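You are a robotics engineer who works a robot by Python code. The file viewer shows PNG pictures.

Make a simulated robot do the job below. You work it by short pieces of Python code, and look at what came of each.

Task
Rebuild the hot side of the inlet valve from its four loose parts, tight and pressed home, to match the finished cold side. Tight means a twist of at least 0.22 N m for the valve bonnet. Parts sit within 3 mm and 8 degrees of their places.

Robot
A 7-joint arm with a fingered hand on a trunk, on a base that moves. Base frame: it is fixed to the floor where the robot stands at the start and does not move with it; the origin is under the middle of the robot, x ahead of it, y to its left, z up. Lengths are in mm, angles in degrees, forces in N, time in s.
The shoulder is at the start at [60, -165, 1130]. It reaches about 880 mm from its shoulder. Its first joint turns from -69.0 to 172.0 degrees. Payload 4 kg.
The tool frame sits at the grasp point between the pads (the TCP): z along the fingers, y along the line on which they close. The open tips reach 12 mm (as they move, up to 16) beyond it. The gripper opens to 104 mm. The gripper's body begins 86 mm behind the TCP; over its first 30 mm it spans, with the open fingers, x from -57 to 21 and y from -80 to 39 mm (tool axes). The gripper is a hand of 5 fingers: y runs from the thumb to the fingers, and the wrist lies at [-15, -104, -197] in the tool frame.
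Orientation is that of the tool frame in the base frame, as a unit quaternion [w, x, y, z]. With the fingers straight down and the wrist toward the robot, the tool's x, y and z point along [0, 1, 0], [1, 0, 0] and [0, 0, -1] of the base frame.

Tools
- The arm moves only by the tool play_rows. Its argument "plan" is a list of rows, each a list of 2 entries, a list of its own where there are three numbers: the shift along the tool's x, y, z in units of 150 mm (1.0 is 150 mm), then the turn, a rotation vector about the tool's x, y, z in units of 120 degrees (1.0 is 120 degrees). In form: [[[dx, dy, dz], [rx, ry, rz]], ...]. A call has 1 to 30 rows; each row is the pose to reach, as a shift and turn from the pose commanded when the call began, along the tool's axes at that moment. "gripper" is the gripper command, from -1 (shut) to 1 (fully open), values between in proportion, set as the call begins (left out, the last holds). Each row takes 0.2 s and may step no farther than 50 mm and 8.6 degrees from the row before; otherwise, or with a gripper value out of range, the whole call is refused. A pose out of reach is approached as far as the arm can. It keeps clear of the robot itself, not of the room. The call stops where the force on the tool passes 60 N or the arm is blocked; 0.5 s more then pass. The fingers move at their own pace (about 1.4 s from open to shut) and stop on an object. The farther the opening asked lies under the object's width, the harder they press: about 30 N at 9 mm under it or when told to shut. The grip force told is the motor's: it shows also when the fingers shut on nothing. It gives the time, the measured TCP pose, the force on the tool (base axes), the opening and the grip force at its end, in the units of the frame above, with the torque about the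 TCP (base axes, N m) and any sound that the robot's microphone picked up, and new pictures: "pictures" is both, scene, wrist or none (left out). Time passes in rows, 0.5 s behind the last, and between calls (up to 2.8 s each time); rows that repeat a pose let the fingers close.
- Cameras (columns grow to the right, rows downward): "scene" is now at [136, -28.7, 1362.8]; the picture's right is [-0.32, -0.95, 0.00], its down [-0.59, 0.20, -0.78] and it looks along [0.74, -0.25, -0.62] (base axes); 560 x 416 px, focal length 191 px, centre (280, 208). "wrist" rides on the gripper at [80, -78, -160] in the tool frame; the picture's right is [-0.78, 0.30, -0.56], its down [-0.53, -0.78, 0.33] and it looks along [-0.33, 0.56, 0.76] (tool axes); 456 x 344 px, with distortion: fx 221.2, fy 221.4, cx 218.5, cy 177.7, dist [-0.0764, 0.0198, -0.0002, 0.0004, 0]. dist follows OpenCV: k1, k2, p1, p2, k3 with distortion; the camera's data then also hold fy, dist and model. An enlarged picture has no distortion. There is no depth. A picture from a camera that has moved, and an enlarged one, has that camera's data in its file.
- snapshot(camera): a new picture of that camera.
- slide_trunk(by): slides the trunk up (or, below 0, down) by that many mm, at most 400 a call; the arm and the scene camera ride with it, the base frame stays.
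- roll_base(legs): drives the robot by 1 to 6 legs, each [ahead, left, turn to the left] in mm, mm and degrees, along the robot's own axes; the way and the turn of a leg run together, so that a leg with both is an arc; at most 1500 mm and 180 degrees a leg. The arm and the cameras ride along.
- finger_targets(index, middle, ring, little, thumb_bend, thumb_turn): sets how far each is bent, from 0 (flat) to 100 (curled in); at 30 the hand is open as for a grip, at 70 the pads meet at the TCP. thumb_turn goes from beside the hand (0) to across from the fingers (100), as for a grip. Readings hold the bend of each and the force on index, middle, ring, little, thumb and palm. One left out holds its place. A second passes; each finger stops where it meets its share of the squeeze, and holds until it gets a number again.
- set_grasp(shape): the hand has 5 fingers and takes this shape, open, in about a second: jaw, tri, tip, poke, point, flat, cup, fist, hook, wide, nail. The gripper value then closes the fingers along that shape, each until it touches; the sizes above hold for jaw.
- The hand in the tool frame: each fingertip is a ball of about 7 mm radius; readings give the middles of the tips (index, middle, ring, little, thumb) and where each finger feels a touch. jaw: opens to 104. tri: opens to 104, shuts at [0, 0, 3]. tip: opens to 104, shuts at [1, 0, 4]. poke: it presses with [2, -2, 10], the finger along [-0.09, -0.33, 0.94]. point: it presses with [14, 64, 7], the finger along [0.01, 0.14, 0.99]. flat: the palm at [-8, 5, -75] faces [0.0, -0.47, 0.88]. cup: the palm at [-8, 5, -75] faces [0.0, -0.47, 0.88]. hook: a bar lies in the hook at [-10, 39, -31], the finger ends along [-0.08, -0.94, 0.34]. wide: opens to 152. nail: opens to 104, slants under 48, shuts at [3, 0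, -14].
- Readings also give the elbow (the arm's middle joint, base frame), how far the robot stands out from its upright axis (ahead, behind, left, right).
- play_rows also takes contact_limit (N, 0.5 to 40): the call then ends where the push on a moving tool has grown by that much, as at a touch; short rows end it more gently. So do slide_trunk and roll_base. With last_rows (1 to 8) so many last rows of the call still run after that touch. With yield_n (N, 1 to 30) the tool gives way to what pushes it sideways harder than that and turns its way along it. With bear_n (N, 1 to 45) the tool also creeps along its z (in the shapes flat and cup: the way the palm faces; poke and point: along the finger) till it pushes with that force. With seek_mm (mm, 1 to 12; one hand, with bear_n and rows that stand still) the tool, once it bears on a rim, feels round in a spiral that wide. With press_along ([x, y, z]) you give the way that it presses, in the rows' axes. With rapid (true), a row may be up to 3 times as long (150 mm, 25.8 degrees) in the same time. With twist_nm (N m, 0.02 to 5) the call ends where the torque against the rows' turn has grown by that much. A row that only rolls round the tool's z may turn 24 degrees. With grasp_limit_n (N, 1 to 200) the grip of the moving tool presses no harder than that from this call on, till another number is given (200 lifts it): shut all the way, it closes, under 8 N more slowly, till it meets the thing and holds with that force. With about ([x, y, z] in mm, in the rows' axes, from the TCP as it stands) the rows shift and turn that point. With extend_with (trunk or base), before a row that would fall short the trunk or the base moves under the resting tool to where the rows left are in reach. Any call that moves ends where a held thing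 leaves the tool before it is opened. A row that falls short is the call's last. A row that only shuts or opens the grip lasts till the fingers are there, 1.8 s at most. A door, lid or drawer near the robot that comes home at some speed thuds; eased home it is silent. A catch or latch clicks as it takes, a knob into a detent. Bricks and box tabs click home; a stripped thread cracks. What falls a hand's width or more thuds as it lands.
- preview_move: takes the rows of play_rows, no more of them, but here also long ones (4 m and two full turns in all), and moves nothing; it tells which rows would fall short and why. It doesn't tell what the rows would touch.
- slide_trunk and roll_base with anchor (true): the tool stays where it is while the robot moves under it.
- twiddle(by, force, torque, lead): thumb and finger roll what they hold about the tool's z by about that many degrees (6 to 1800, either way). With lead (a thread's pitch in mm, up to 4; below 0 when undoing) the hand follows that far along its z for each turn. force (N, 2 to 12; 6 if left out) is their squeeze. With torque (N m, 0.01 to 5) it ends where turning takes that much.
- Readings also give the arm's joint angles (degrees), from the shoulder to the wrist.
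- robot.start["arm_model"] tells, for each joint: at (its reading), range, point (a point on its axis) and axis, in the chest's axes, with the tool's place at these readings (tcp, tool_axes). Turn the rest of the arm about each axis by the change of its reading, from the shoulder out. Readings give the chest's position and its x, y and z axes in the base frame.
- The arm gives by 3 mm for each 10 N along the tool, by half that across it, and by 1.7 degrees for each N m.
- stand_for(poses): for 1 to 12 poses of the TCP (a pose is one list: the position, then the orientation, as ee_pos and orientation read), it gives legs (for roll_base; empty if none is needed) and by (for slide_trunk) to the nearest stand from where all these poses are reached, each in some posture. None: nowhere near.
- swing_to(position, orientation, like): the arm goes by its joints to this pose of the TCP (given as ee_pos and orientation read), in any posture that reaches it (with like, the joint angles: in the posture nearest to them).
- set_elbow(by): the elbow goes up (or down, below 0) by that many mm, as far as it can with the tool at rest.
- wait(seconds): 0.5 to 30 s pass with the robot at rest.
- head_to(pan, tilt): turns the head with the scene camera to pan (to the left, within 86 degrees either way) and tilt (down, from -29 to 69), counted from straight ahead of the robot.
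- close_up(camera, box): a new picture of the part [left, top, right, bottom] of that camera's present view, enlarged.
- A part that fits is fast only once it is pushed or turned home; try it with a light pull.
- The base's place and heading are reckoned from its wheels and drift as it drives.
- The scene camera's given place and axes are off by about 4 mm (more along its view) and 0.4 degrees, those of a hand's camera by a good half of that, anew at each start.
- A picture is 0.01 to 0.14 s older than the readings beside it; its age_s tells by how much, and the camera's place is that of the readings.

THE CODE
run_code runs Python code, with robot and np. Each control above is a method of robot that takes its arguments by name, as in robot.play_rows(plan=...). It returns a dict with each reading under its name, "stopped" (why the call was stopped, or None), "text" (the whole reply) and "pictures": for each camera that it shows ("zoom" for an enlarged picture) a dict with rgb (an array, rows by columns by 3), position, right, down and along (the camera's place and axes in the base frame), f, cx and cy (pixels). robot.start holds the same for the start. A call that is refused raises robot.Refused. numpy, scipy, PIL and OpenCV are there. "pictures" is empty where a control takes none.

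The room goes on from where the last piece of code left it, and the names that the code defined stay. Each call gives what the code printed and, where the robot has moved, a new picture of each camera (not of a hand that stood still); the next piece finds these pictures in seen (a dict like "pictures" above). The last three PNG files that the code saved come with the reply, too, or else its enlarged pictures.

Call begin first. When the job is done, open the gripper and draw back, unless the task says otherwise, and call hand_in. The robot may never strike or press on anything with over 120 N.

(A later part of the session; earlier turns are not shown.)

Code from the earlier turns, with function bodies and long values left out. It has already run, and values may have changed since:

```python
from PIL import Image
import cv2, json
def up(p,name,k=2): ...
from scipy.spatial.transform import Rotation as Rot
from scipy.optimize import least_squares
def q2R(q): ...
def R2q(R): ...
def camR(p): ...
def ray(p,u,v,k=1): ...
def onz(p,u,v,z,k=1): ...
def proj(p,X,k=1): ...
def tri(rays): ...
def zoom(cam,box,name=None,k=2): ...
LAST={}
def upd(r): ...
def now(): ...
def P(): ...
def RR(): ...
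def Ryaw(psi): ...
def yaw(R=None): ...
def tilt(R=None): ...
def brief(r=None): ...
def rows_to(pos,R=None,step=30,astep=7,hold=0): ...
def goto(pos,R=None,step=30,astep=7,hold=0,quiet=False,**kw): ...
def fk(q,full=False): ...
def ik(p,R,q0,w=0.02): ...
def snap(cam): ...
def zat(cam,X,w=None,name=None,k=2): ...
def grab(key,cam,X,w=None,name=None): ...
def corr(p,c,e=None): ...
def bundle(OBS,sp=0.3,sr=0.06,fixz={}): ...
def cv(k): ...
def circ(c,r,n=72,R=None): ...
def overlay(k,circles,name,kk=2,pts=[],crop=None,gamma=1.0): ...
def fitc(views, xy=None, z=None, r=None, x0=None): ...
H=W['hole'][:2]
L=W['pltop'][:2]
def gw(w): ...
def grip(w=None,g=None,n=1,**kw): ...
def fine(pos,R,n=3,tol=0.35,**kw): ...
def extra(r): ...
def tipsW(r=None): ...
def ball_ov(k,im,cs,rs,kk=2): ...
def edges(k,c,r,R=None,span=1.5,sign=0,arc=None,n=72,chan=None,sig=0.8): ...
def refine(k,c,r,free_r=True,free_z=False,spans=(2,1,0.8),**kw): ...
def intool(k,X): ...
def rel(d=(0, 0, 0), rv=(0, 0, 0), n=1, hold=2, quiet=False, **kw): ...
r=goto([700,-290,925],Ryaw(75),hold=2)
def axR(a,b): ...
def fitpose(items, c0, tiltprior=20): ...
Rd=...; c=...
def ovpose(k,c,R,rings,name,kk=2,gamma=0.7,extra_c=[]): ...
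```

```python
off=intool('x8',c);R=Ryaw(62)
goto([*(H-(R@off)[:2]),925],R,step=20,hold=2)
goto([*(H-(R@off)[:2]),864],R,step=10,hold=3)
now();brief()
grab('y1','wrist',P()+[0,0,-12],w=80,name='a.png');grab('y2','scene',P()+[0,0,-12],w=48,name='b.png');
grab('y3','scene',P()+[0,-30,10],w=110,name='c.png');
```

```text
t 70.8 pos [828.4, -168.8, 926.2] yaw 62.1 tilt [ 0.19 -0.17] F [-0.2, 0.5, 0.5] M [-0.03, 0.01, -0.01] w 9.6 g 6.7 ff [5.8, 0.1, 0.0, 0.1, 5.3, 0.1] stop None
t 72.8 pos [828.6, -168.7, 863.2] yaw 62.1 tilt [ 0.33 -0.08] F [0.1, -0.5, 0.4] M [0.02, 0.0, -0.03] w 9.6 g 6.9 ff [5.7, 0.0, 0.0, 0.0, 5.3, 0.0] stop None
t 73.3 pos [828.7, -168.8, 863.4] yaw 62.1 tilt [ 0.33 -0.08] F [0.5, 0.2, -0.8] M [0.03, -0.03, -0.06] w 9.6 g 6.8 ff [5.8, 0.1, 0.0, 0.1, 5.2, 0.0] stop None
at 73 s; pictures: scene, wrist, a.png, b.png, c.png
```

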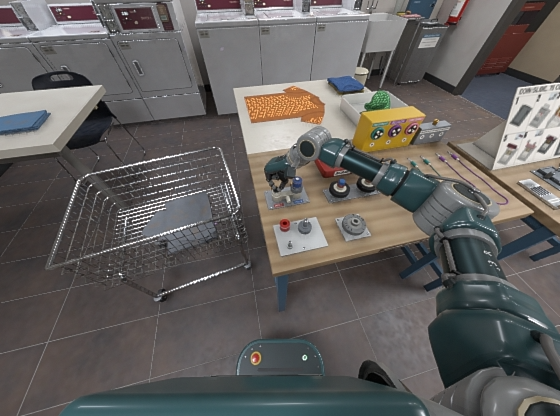

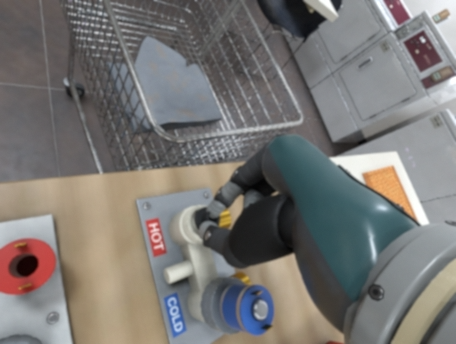

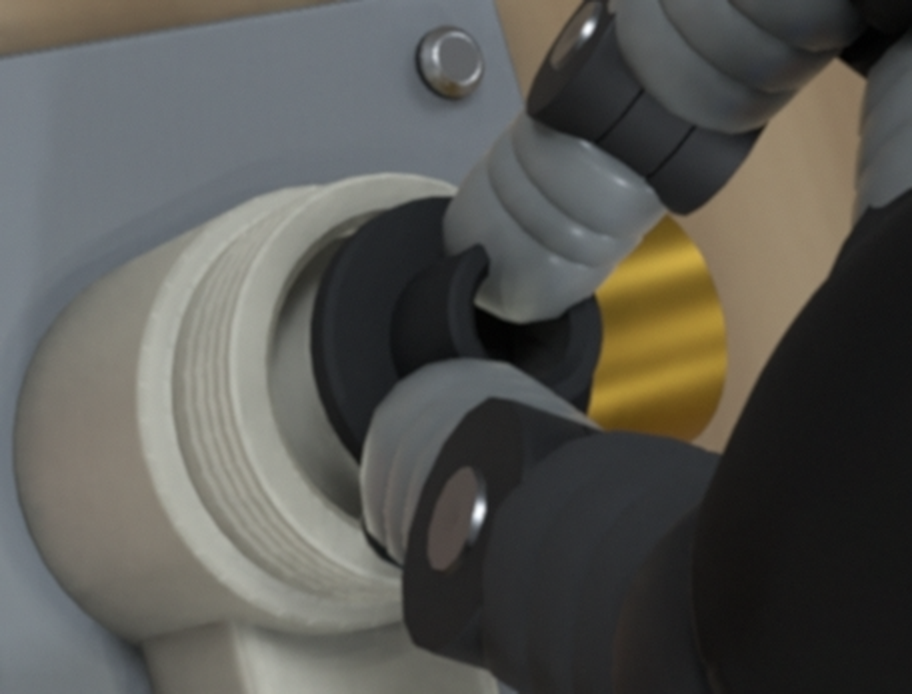

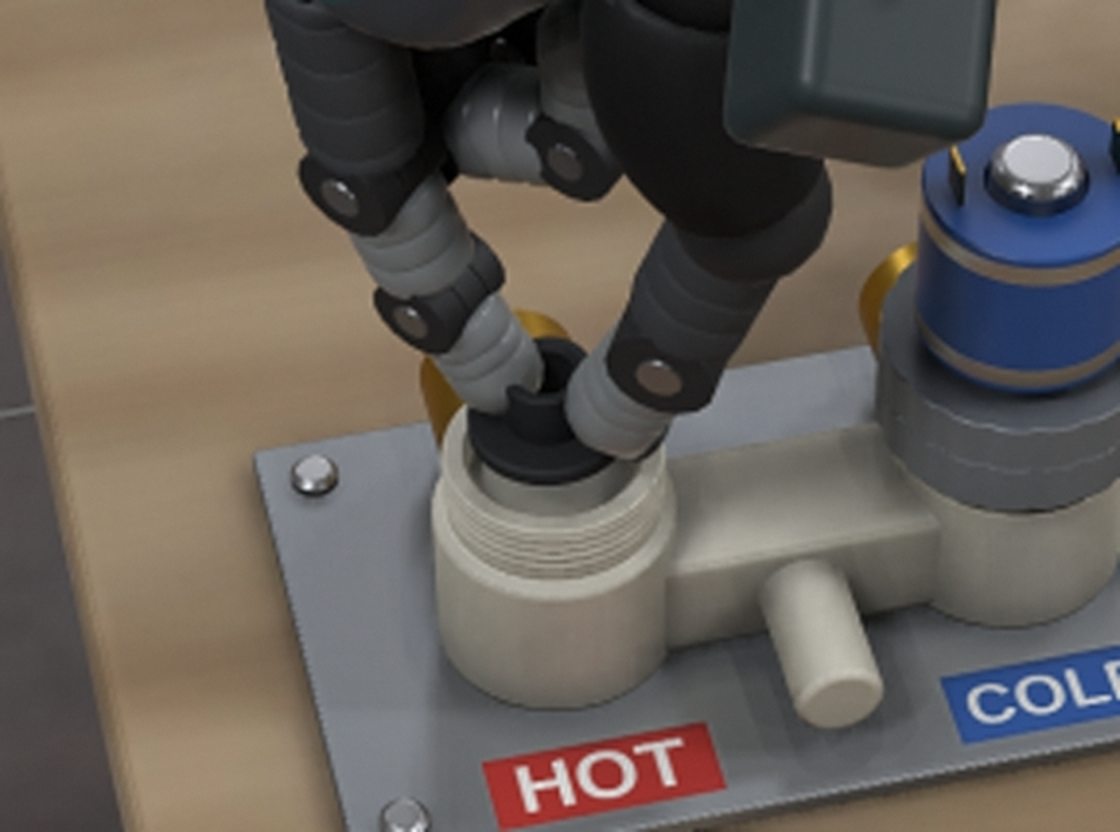

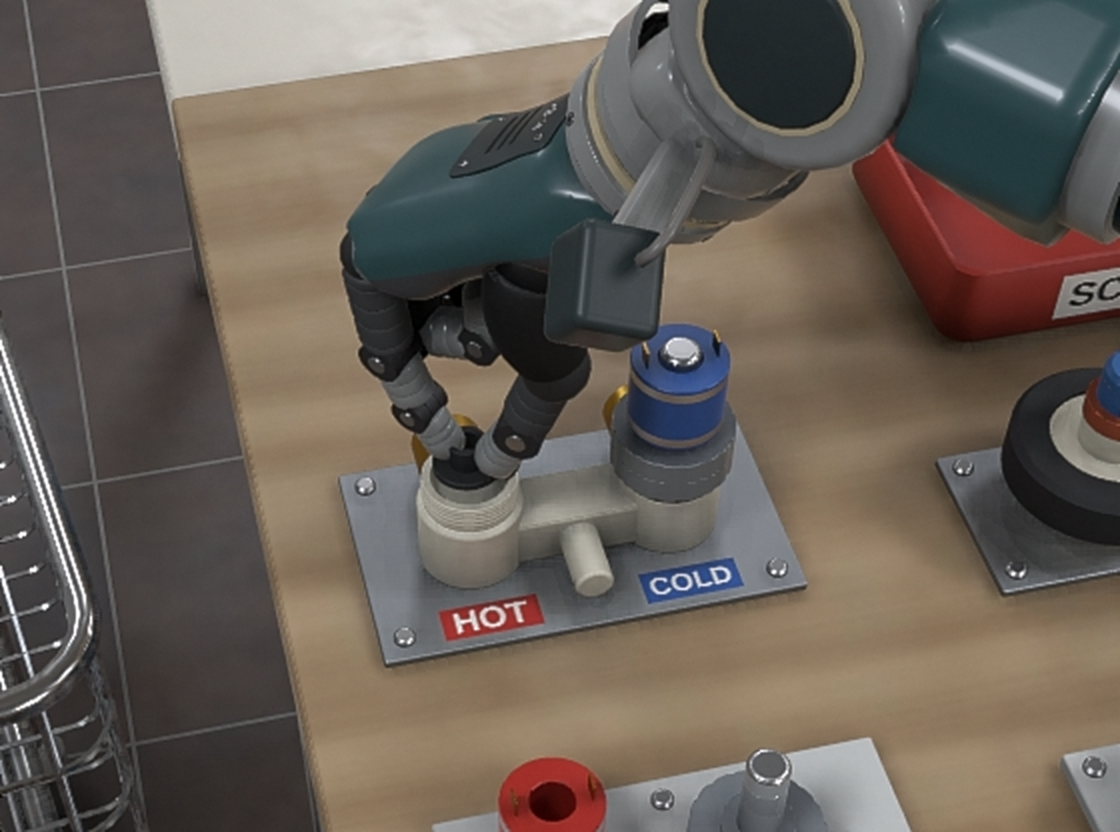

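```python
for k in ['v0','v1','v2','s_v']:
    print(k,'seat',refine(k,[*H,844.5],13.1,sign=1,spans=(1,0.7)),'hole',refine(k,[*H,841],2.6,sign=1,spans=(1,0.7)))
cs,_=fitpose([('y1',0,13.1,[(268,370),(280,290),(330,230),(285,445),(350,515)]),('y1',-11.6,19,[(137,385),(160,280),(170,520),(250,610)]),
  ('y2',0,13.1,[(480,487),(550,514),(610,495)]),('y2',-11.6,19,[(432,510),(677,510),(550,600)])],np.r_[H,844.5],tiltprior=0.05)
cd,Rd=fitpose([('y1',0.3,12.5,[(311,335),(328,258),(325,405),(360,462)]),('y1',2.7,12.5,[(445,196)]),('y1',12.3,6.65,[(447,310),(457,270),(483,245),(603,335),(596,298)]),
 ('y2',0.3,12.5,[(468,425),(490,468),(548,484),(600,472)]),('y2',12.3,6.65,[(550,338),(580,350),(510,392)])],P()+[0,0,-13],tiltprior=3)
print(cd-cs,intool('y1',cd),intool('y1',cs))
ovpose('y1',cd,Rd,[(0.3,12.5),(12.3,6.65)],'a.png',extra_c=[(cs,13.1),(cs-[0,0,11.6],19)]);ovpose('y2',cd,Rd,[(0.3,12.5),(12.3,6.65)],'b.png',extra_c=[(cs,13.1),(cs-[0,0,11.6],19)])
```

```text
v0 seat (array([ 828.95, -170.11,  844.5 ]), np.float64(13.04), 72, 0.08) hole (array([ 829.01, -170.01,  841.  ]), np.float64(2.65), 72, 0.06)
v1 seat (array([ 828.89, -170.01,  844.5 ]), np.float64(12.93), 72, 0.08) hole (array([ 828.98, -169.95,  841.  ]), np.float64(2.65), 72, 0.07)
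v2 seat (array([ 829.04, -169.99,  844.5 ]), np.float64(12.91), 72, 0.05) hole (array([ 829.01, -169.95,  841.  ]), np.float64(2.68), 72, 0.06)
s_v seat (array([ 828.87, -170.3 ,  844.5 ]), np.float64(13.04), 72, 0.09) hole (array([ 828.7 , -170.23,  841.  ]), np.float64(2.81), 72, 0.08)
rms mm 0.3 c [ 828.04 -170.31  846.01] axis tilt deg (x,y) [0.   0.01]
rms mm 0.2 c [ 828.62 -169.9   851.53] axis tilt deg (x,y) [-2.26  2.69]
[0.59 0.41 5.52] [-0.38 -1.03 11.87] [-0.02 -1.67 17.39]
at 73 s; pictures: a.png, b.png
```

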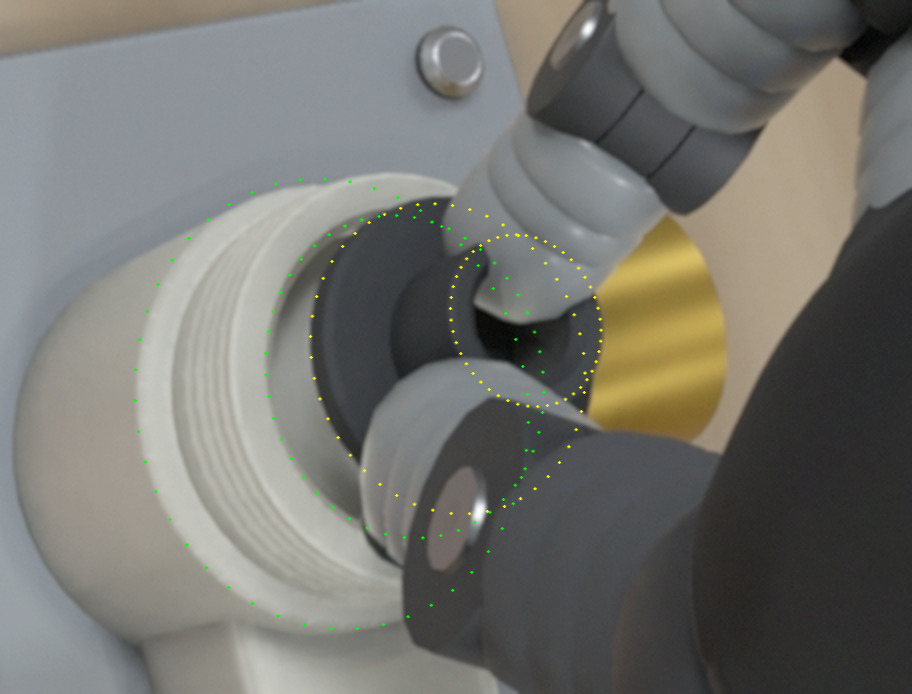

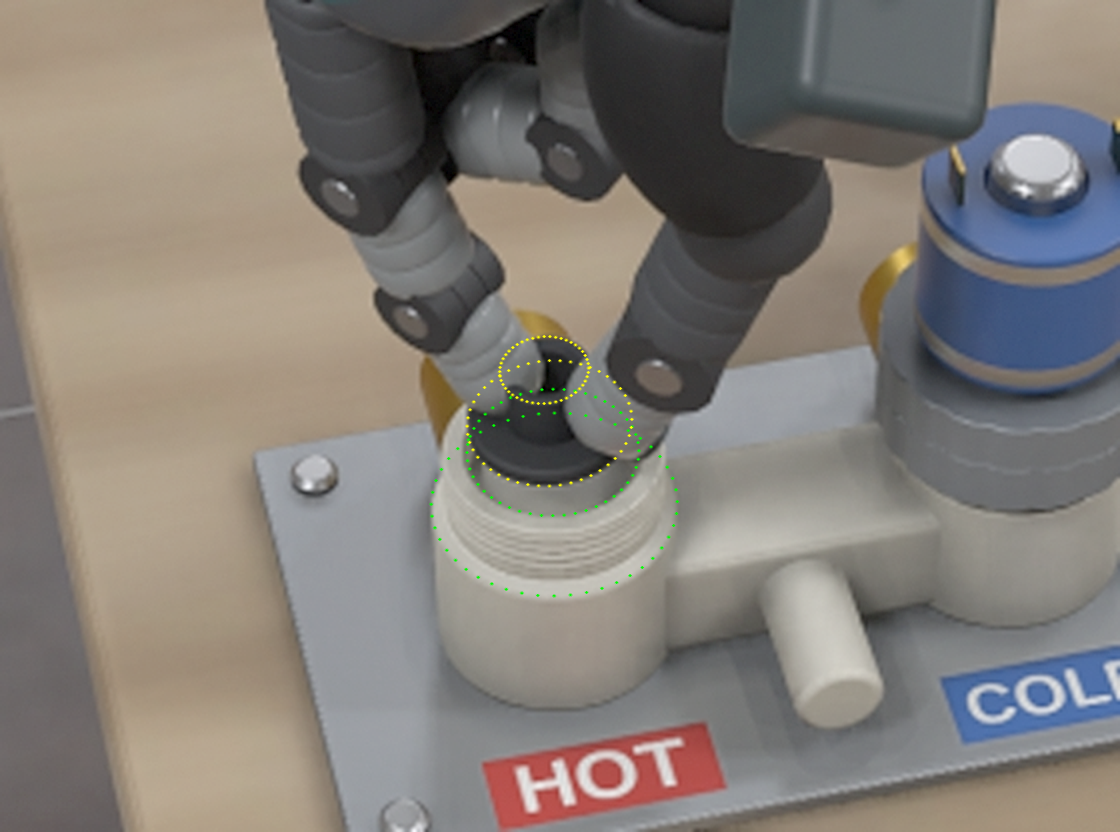

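```python
def relw(d,**kw): return rel(RR().T@np.array(d,float),**kw)
relw([-0.5,-0.4,-2.5],n=2)
r=relw([0,0,-9],n=12,hold=0,contact_limit=2.0);extra(r)
r=now();brief();extra(r)
grab('y4','wrist',P()+[0,0,-12],w=80,name='a.png');grab('y5','scene',P()+[0,0,-12],w=48,name='b.png');
```

```text
t 74.2 pos [828.5, -169.0, 861.2] yaw 62.1 tilt [ 0.33 -0.08] F [0.4, -1.7, -0.1] M [-0.04, 0.01, 0.01] w 9.6 g 7.2 ff [5.8, 0.0, 0.0, 0.1, 5.2, 0.0] stop None
t 76.4 pos [828.7, -169.5, 857.2] yaw 62.1 tilt [ 0.19 -0.17] F [1.1, -0.2, -1.0] M [0.01, 0.02, -0.02] w 9.2 g 7.6 ff [6.2, 0.1, 0.0, 0.0, 5.2, 0.0] stop stopped in row 8: the force on the tool changed by as much as was asked; the commanded pose now lies on the row's line, as far along as the tool got
['bend: [69.0, 100.0, 100.0, 100.0, 66.0, 100.0]', 'fingertips: [[0.6, 8.9, 4.3], [-8.7, -2.4, -59.0], [-25.4, -3.4, -65.6], [-36.8, -4.4, -69.7], [1.0, -11.8, 2.4]]', 'touch: [[1.5, 8.7, 5.0], -, -, -, [1.3, -6.1, 2.8]]', 'joint angles: [72.6, 32.5, -77.7, 86.8, 81.9, -55.3, -11.6]', "joints allow a turn about the tool's z of: [200.0, -100.0]", "stopped in row 8: the force on the tool changed by as much as was asked; the commanded pose now lies on the row's line, as far along as the tool got"]
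t 76.9 pos [828.7, -169.4, 857.2] yaw 62.1 tilt [ 0.33 -0.08] F [0.5, 0.1, 0.5] M [0.05, -0.03, 0.01] w 9.2 g 7.3 ff [5.8, 0.0, 0.0, 0.1, 5.1, 0.1] stop None
['mean force: [0.07, -0.42, 0.32]', 'bend: [69.0, 100.0, 100.0, 100.0, 66.0, 100.0]', 'fingertips: [[2.4, 9.3, 3.2], [-8.7, -2.4, -59.0], [-25.4, -3.4, -65.6], [-36.8, -4.4, -69.7], [0.6, -11.7, 1.8]]', 'touch: [[1.7, 6.6, 4.6], -, -, -, [1.5, -6.6, 2.3]]', 'joint angles: [72.6, 32.5, -77.7, 86.8, 81.8, -55.3, -11.6]']
at 77 s; pictures: scene, wrist, a.png, b.png
```

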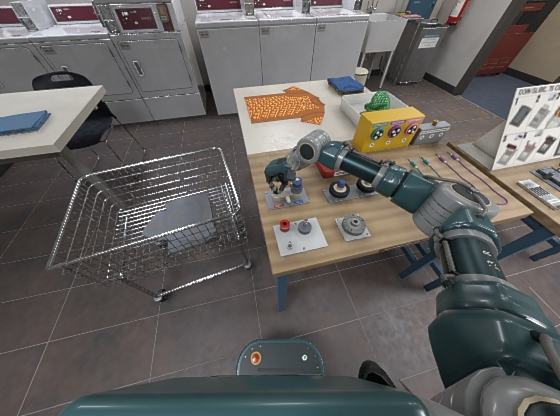

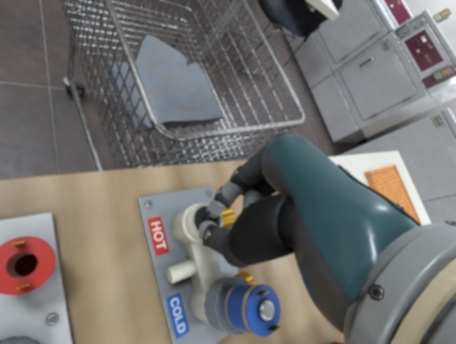

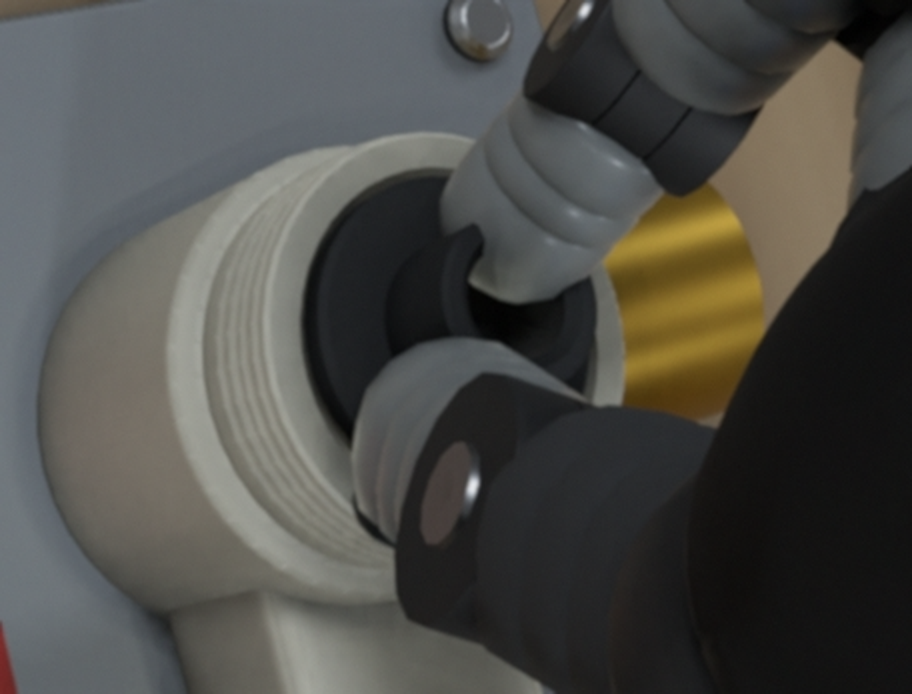

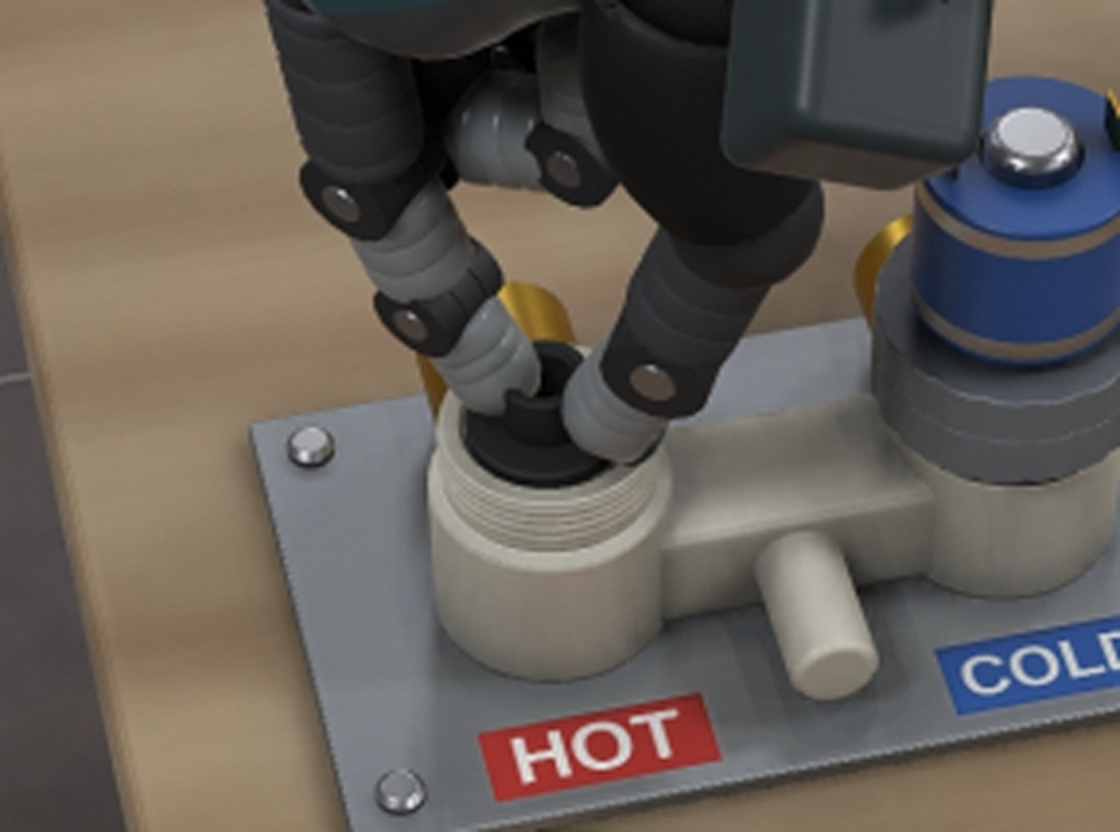

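```python
r=relw([0,0,-5],n=8,hold=0,contact_limit=4.0);extra(r)
r=now();brief();extra(r)
grab('y4','wrist',P()+[0,0,-12],w=80,name='a.png');grab('y5','scene',P()+[0,0,-12],w=48,name='b.png');
```

```text
t 78.9 pos [828.2, -169.1, 855.4] yaw 62.1 tilt [ 0.19 -0.17] F [0.7, 0.1, 1.9] M [0.0, 0.03, -0.03] w 9.2 g 6.8 ff [6.1, 0.1, 0.0, 0.0, 7.1, 0.0] stop stopped in row 7: the force on the tool changed by as much as was asked; the commanded pose now lies on the row's line, as far along as the tool got
['bend: [69.0, 100.0, 100.0, 100.0, 66.0, 100.0]', 'fingertips: [[0.4, 9.5, 3.7], [-8.7, -2.4, -59.0], [-25.4, -3.4, -65.6], [-36.8, -4.4, -69.7], [1.2, -10.0, 2.2]]', 'touch: [[1.4, 8.0, 3.1], -, -, -, [2.2, -8.4, 4.9]]', 'joint angles: [72.4, 32.4, -77.7, 86.7, 81.8, -55.3, -11.7]', "joints allow a turn about the tool's z of: [200.0, -100.0]", "stopped in row 7: the force on the tool changed by as much as was asked; the commanded pose now lies on the row's line, as far along as the tool got"]
t 79.4 pos [828.1, -169.1, 855.4] yaw 62.1 tilt [ 0.19 -0.17] F [0.6, 0.2, 1.4] M [0.0, 0.0, -0.03] w 9.2 g 7.1 ff [6.1, 0.0, 0.0, 0.0, 7.2, 0.0] stop None
['mean force: [0.32, -0.13, 1.73]', 'bend: [69.0, 100.0, 100.0, 100.0, 66.0, 100.0]', 'fingertips: [[0.4, 9.5, 3.7], [-8.7, -2.4, -59.0], [-25.4, -3.4, -65.6], [-36.8, -4.4, -69.7], [1.2, -10.0, 2.2]]', 'touch: [[1.4, 8.2, 3.9], -, -, -, [1.7, -8.0, 5.0]]', 'joint angles: [72.4, 32.5, -77.7, 86.7, 81.7, -55.3, -11.7]']
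at 79 s; pictures: scene, wrist, a.png, b.png
```

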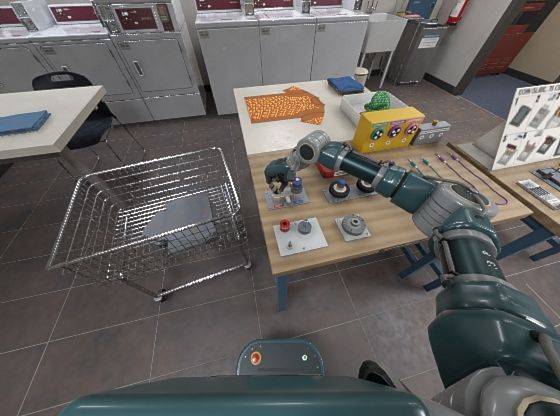

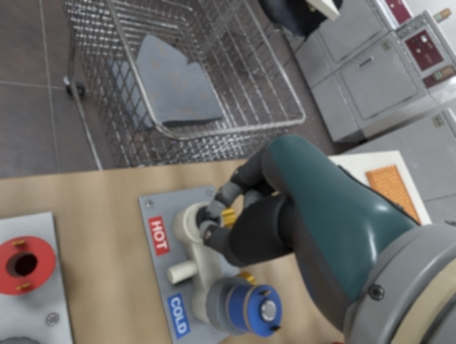

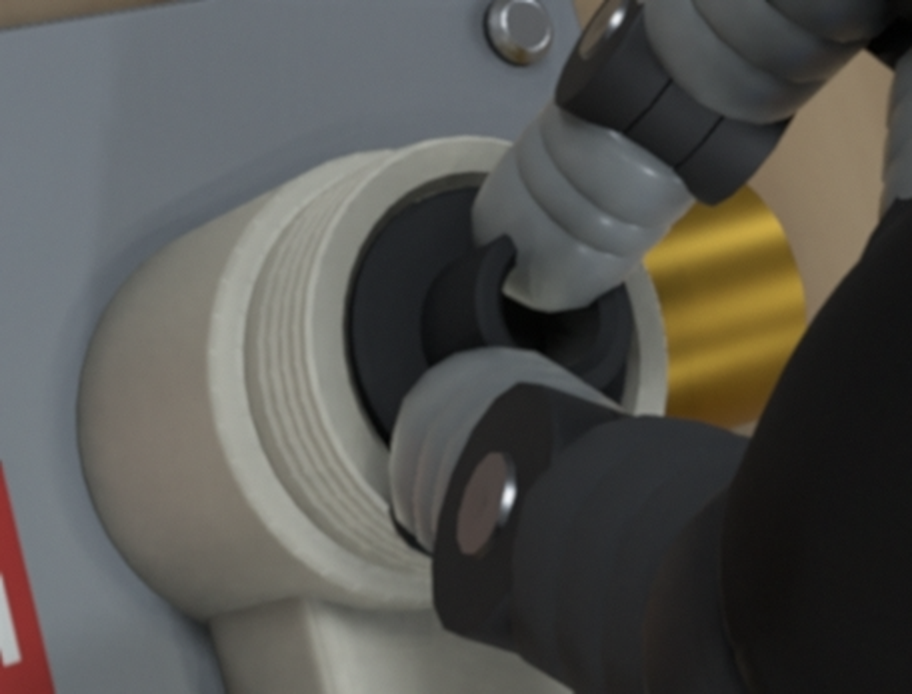

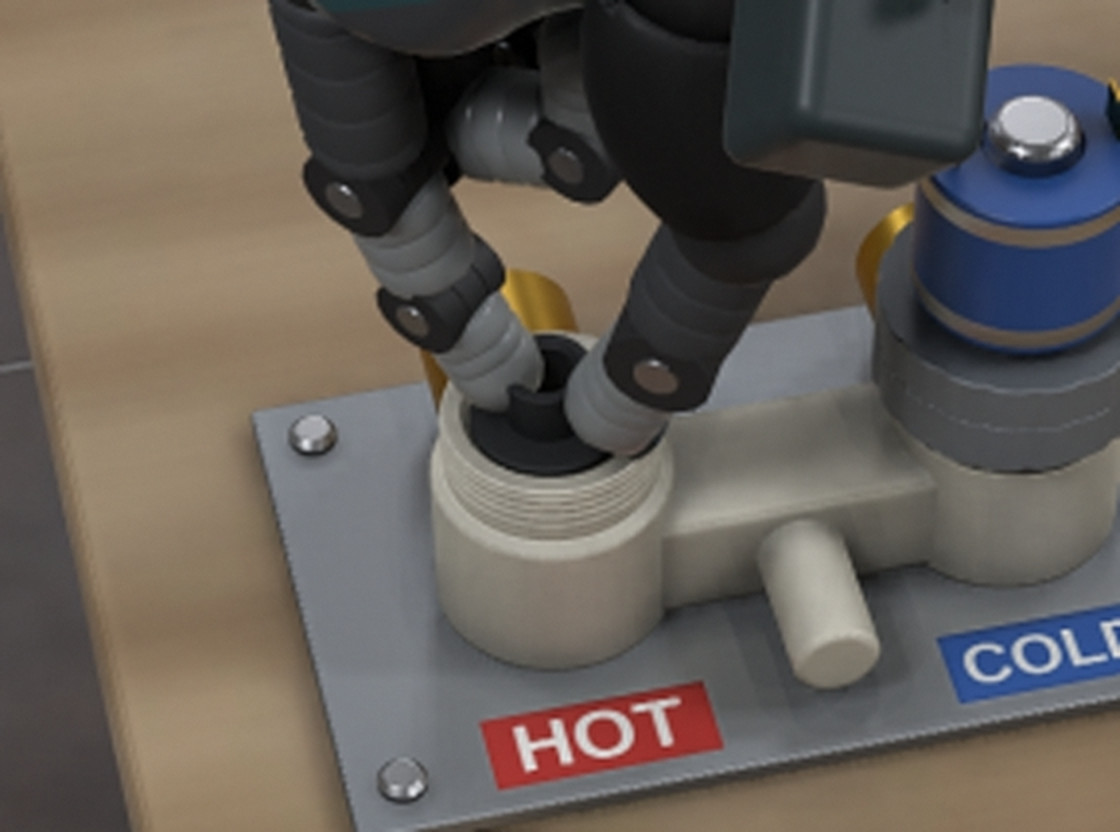

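```python
relw([0,0,0.6],hold=1)
r=grip(24);extra(r)
relw([0,0,30],n=4,hold=2)
grab('y6','wrist',[*H,845],w=76,name='a.png');grab('y7','scene',[*H,845],w=48,name='b.png');
```

```text
t 79.8 pos [827.5, -168.6, 855.6] yaw 62.1 tilt [ 0.19 -0.17] F [1.2, 0.1, -0.5] M [0.0, -0.05, -0.03] w 9.1 g 6.4 ff [6.5, 0.1, 0.0, 0.0, 4.8, 0.1] stop None
t 81.3 pos [827.1, -168.5, 855.8] yaw 62.1 tilt [ 0.33 -0.08] F [1.2, 0.1, 0.3] M [-0.01, -0.02, -0.05] w 27.1 g 0.2 ff [0.1, 0.1, 0.0, 0.0, 0.0, 0.1] stop None
   tips [-0.2, 20.1, 4.7] [0.3, -19.9, 1.8]
['mean force: [0.59, 0.19, 0.28]', 'bend: [60.0, 95.0, 97.0, 97.0, 60.0, 100.0]', 'fingertips: [[-0.2, 20.1, 4.7], [-8.7, -4.4, -50.1], [-25.5, -6.9, -57.6], [-36.2, -7.3, -64.4], [0.3, -19.9, 1.8]]', 'joint angles: [72.4, 32.6, -77.7, 87.0, 81.6, -55.3, -11.4]', "joints allow a turn about the tool's z of: [200.0, -100.0]"]
t 82.7 pos [827.9, -169.6, 885.5] yaw 62.1 tilt [ 0.33 -0.08] F [0.8, 0.1, 0.8] M [-0.01, 0.02, 0.01] w 24.6 g 0.0 ff [0.0, 0.0, 0.1, 0.1, 0.1, 0.0] stop None
at 83 s; pictures: scene, wrist, a.png, b.png
```

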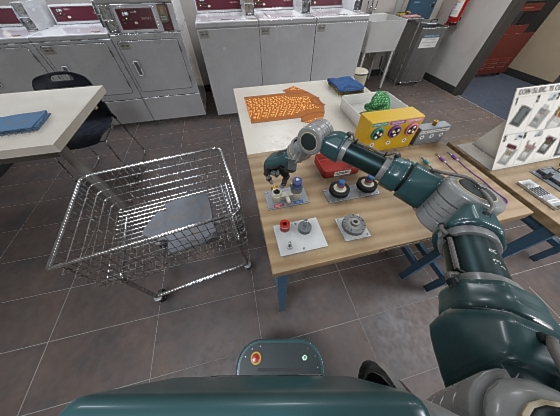

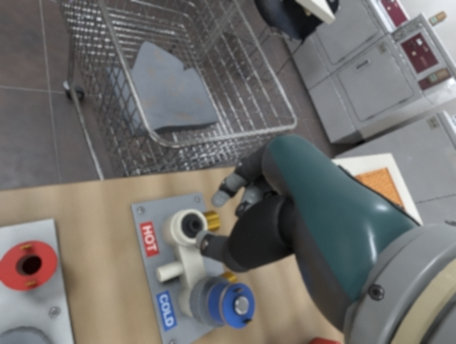

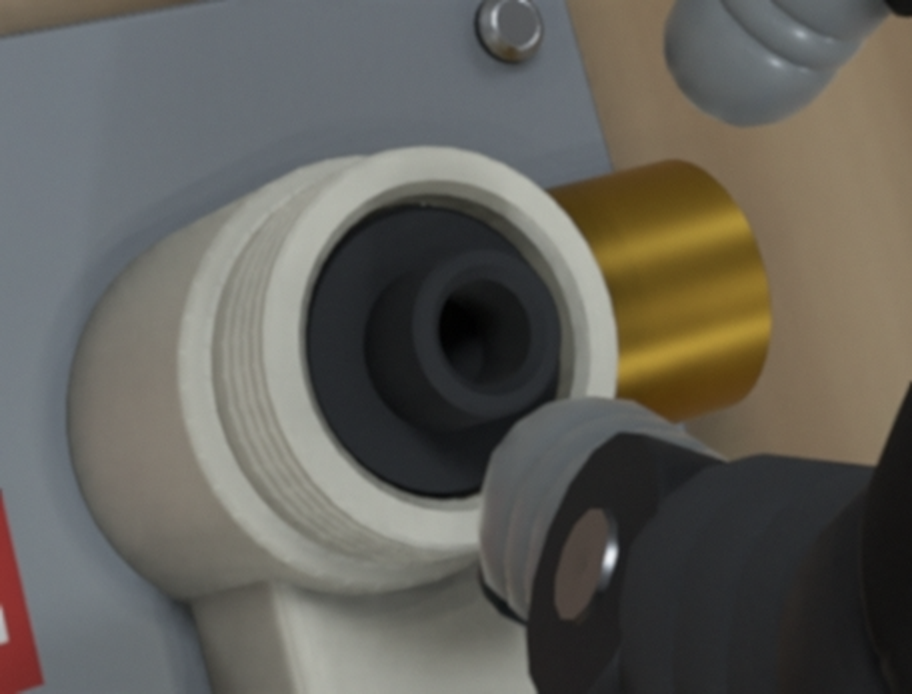

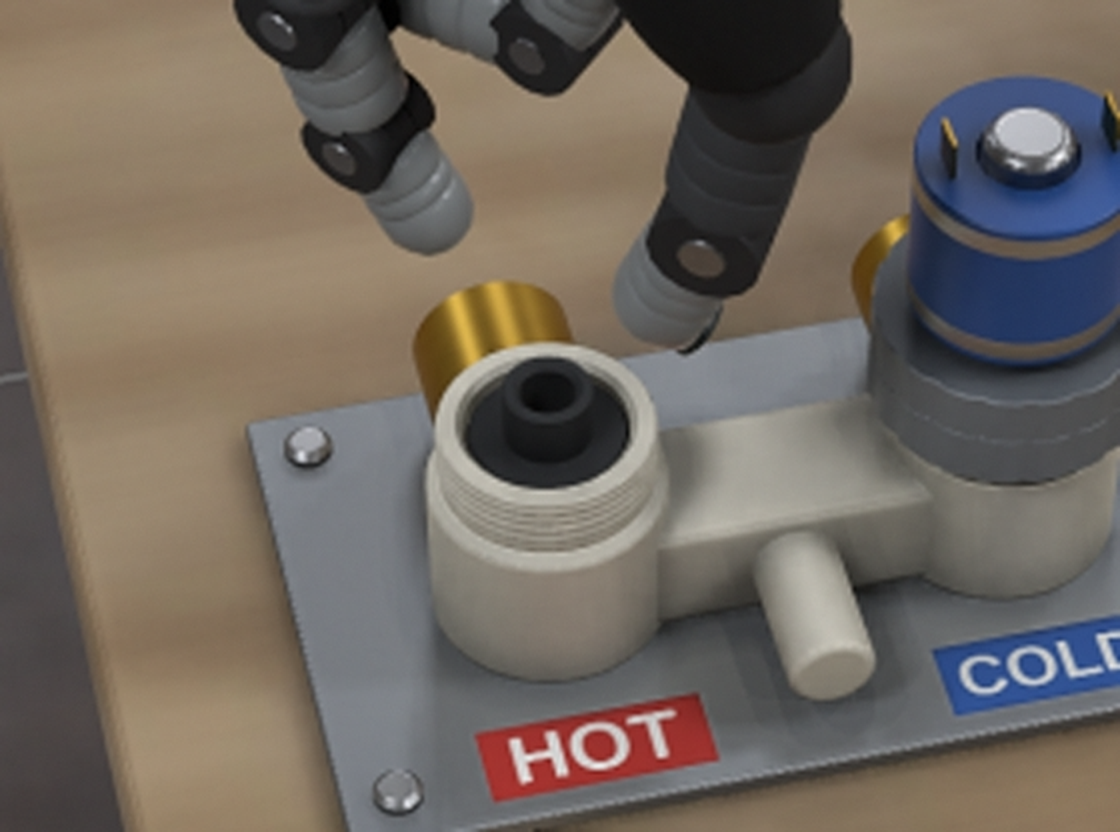

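```python
cs,_=fitpose([('y6',0,13.5,[(305,330),(350,212),(425,181),(520,232),(572,330),(335,440),(440,505)]),('y6',-11.6,19,[(178,370),(205,260),(205,490),(290,575)]),
  ('y7',0,13.5,[(458,420),(545,357),(636,420),(548,488)]),('y7',-11.6,19,[(426,480),(667,480),(548,570)])],np.r_[H,844.5],tiltprior=0.05)
cd,Rd=fitpose([('y6',12.3,6.65,[(413,325),(430,268),(475,250),(535,280),(560,345),(490,420),(435,388)]),('y6',12.3,4.3,[(439,325),(480,278),(531,340),(487,392)]),('y6',2.7,12.5,[(420,206),(500,230),(440,495)]),
 ('y7',12.3,6.65,[(505,392),(548,358),(592,392),(548,425)]),('y7',12.3,4.3,[(520,392),(577,392),(548,370),(548,414)]),('y7',2.7,12.5,[(467,432),(629,432)])],np.r_[H,841],tiltprior=5)
print(cd-cs)
ovpose('y6',cd,Rd,[(2.7,12.5),(12.3,6.65),(12.3,4.3),(2.7,6.65)],'a.png',extra_c=[(cs,13.5),(cs-[0,0,11.6],19)]);ovpose('y7',cd,Rd,[(2.7,12.5),(12.3,6.65)],'b.png',extra_c=[(cs,13.5),(cs-[0,0,11.6],19)])
```

```text
rms mm 0.47 c [ 827.39 -170.44  846.59] axis tilt deg (x,y) [0.02 0.01]
rms mm 0.25 c [ 827.73 -170.5   841.6 ] axis tilt deg (x,y) [-1.8  -1.29]
[ 0.33 -0.06 -4.99]
at 83 s; pictures: a.png, b.png
```

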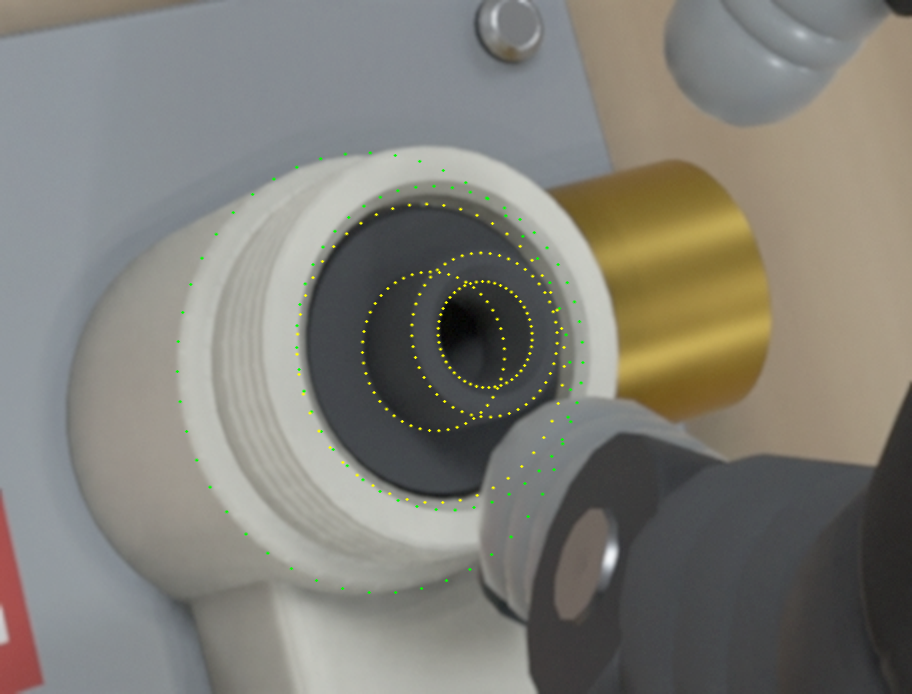

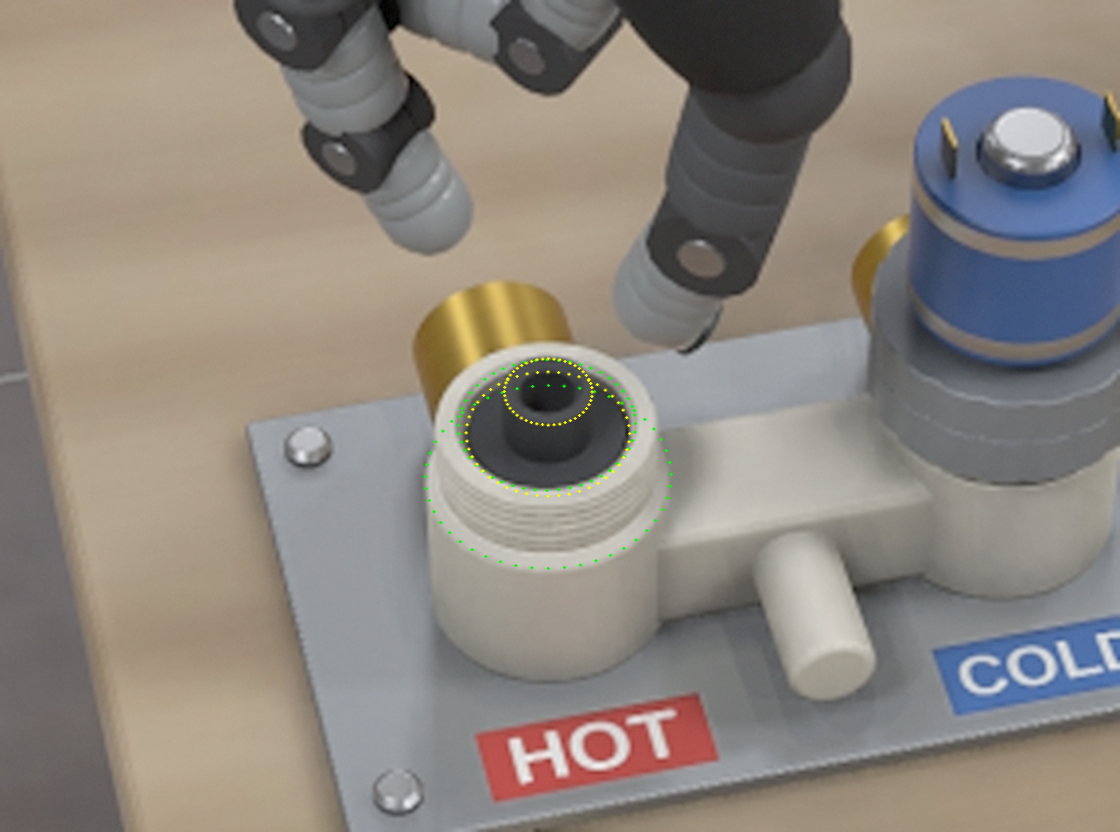

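```python
R=Ryaw(66)
relw([0,0,40],n=3,hold=0)
goto([L[0],L[1],925],R,step=25,hold=1)
goto([L[0],L[1],856],R,step=12,hold=3)
now();brief()
grab('p1','wrist',[*L,828],w=80,name='a.png');grab('p2','scene',[*L,832],w=56,name='b.png');
```

```text
t 83.7 pos [828.4, -170.6, 925.8] yaw 62.1 tilt [ 0.33 -0.08] F [0.2, 0.5, -0.2] M [0.0, 0.02, -0.03] w 24.6 g 0.1 ff [0.1, 0.0, 0.0, 0.0, 0.0, 0.1] stop None
t 86.1 pos [630.6, -207.8, 926.8] yaw 65.8 tilt [-0.29  0.3 ] F [-0.3, 0.3, 0.1] M [0.0, 0.0, 0.02] w 24.6 g 0.0 ff [0.0, 0.0, 0.1, 0.0, 0.0, 0.0] stop None
t 87.9 pos [630.8, -209.5, 855.5] yaw 66.2 tilt [-0.14 -0.09] F [0.0, -0.2, -2.0] M [0.02, 0.01, -0.03] w 24.6 g 0.1 ff [0.0, 0.1, 0.1, 0.0, 0.0, 0.0] stop None
t 88.4 pos [630.8, -209.6, 855.6] yaw 66.1 tilt [-0.22  0.05] F [0.4, 0.1, -0.3] M [-0.02, -0.02, 0.01] w 24.6 g 0.1 ff [0.0, 0.1, 0.0, 0.1, 0.0, 0.0] stop None
at 88 s; pictures: scene, wrist, a.png, b.png
```

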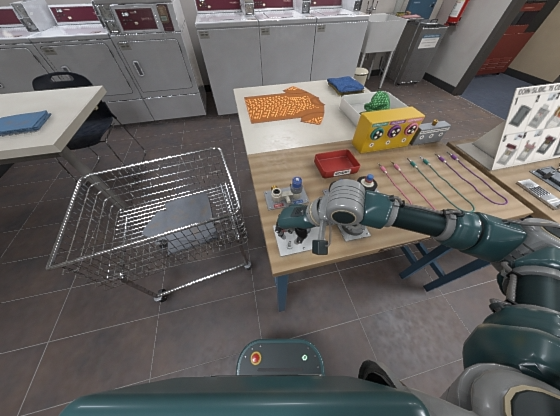

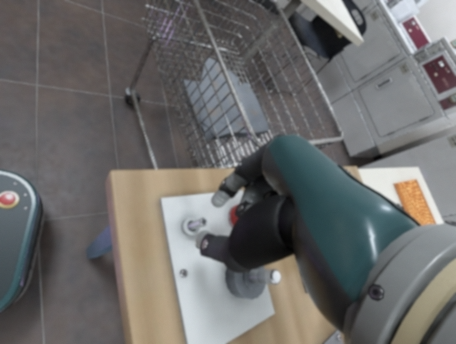

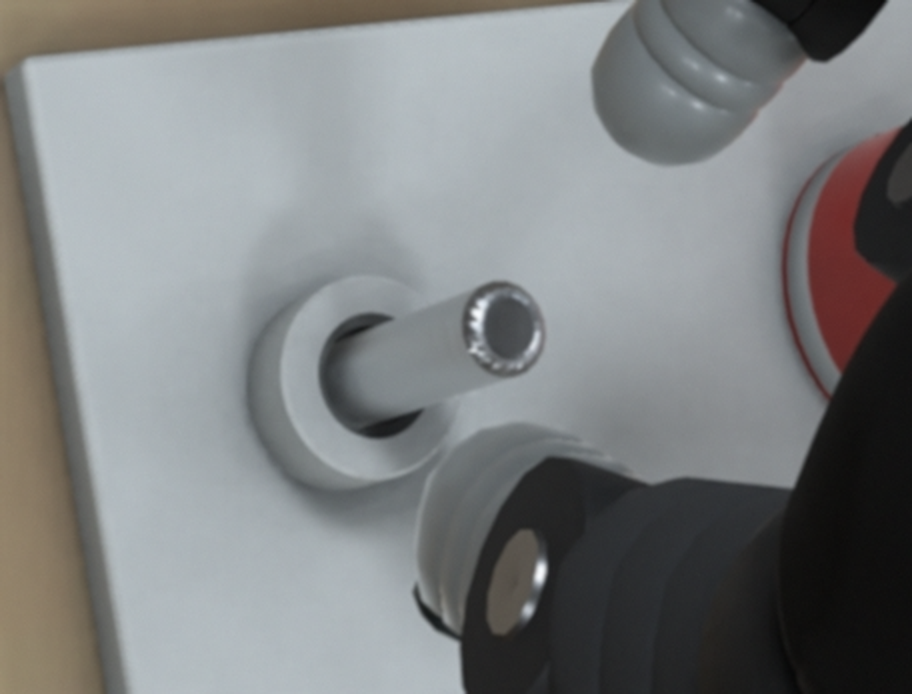

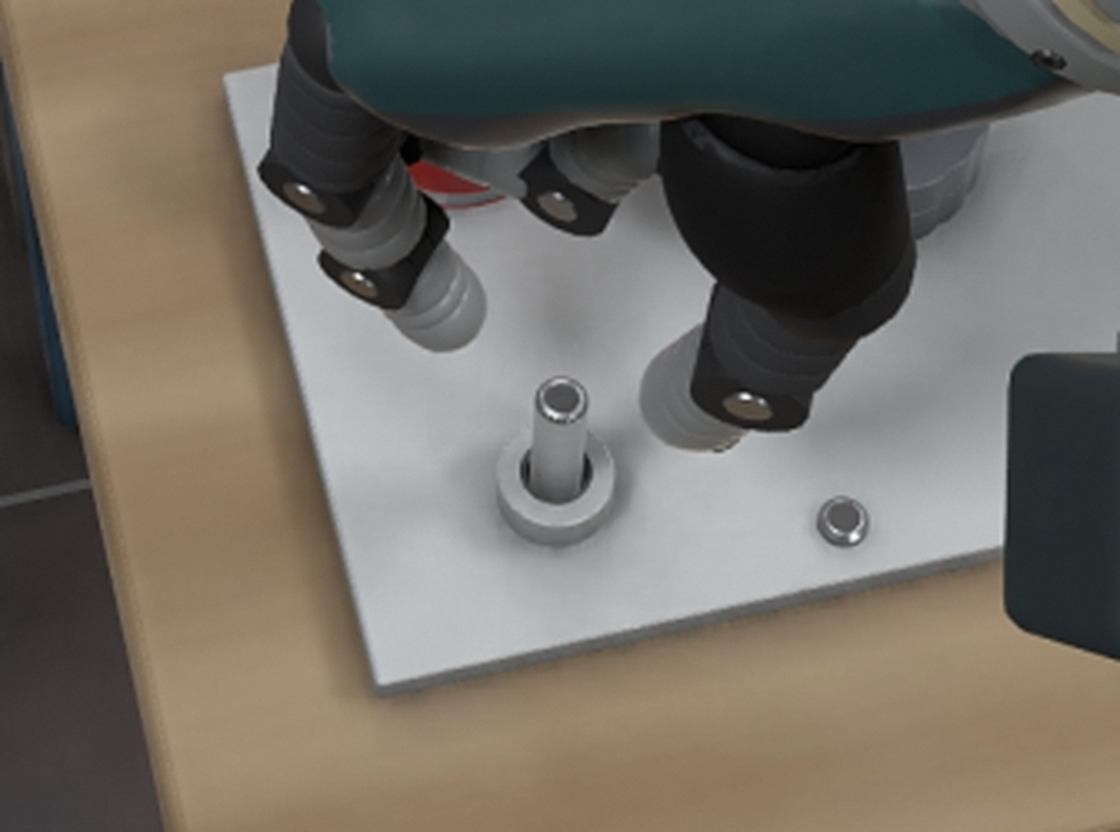

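```python
X,e=tri([ray(cv('p1'),507,327,2),ray(cv('p2'),562,398,2)]);print(X,e,intool('p1',X))
X1=onz(cv('p1'),507,327,839.3,2);print(X1,intool('p1',X1))
for a,b in [((668,87),(441,308))]:
    Xi,e=tri([ray(cv('p1'),*a,2),ray(cv('p2'),*b,2)]);print('index',intool('p1',Xi),e,LAST['fingertips'][0])
```

```text
[ 631.67 -210.12  837.62] [0.284533441569187, 0.2845334415691316] [-1.08 -0.11 17.98]
[ 630.37 -210.46  839.3 ] [-0.02 -0.95 16.3 ]
index [-1.19 19.6   4.88] [0.22192684097363266, 0.22192684097364135] [-0.2, 20.1, 4.7]
at 88 s; pictures: none, as the robot has not moved
```

```python
rel([-0.4,0,20.5],n=5,hold=2)
r=grip(g=-1,grasp_limit_n=5);extra(r)
r=now();brief();extra(r)
grab('p3','wrist',[*L,828],w=80,name='a.png');grab('p4','scene',[*L,832],w=56,name='b.png');
```

```text
t 89.9 pos [630.5, -209.1, 834.5] yaw 66.1 tilt [-0.22  0.05] F [-0.4, 0.2, 0.4] M [0.0, 0.01, 0.02] w 24.6 g 0.0 ff [0.1, 0.1, 0.0, 0.1, 0.1, 0.1] stop None
t 91.2 pos [630.6, -209.2, 834.7] yaw 66.1 tilt [-0.22  0.05] F [-1.0, 0.0, 0.6] M [-0.02, -0.01, 0.0] w 7.3 g 4.7 ff [4.0, 0.0, 0.0, 0.1, 4.1, 0.1] stop None
   tips [0.7, 10.4, 4.0] [-0.8, -8.1, 3.4]
['mean force: [-0.14, -0.06, 0.26]', 'bend: [67.0, 94.0, 96.0, 98.0, 68.0, 100.0]', 'fingertips: [[0.7, 10.4, 4.0], [-9.4, -3.0, -48.5], [-24.2, -7.5, -58.7], [-35.3, -7.6, -63.1], [-0.8, -8.1, 3.4]]', 'touch: [[1.3, 4.7, 3.2], -, -, -, [0.9, -1.9, 4.1]]', 'joint angles: [63.3, 54.5, -80.3, 127.9, 65.8, -53.2, 7.8]', "joints allow a turn about the tool's z of: [130.0, -200.0]"]
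t 91.7 pos [630.5, -209.1, 834.4] yaw 66.1 tilt [-0.22  0.05] F [-0.5, -0.1, -0.1] M [-0.02, -0.05, 0.01] w 5.0 g 5.3 ff [4.6, 0.0, 0.1, 0.0, 4.5, 0.1] stop None
['mean force: [-0.24, 0.31, 0.24]', 'bend: [67.0, 97.0, 99.0, 100.0, 69.0, 100.0]', 'fingertips: [[0.7, 10.4, 4.0], [-9.4, -3.4, -52.6], [-24.7, -7.4, -59.7], [-35.9, -7.9, -67.6], [-0.8, -8.1, 3.4]]', 'touch: [[1.1, 5.0, 4.1], -, -, -, [-0.5, -2.7, 2.6]]', 'joint angles: [63.3, 54.5, -80.3, 127.9, 65.8, -53.2, 7.8]']
at 92 s; pictures: scene, wrist, a.png, b.png
```

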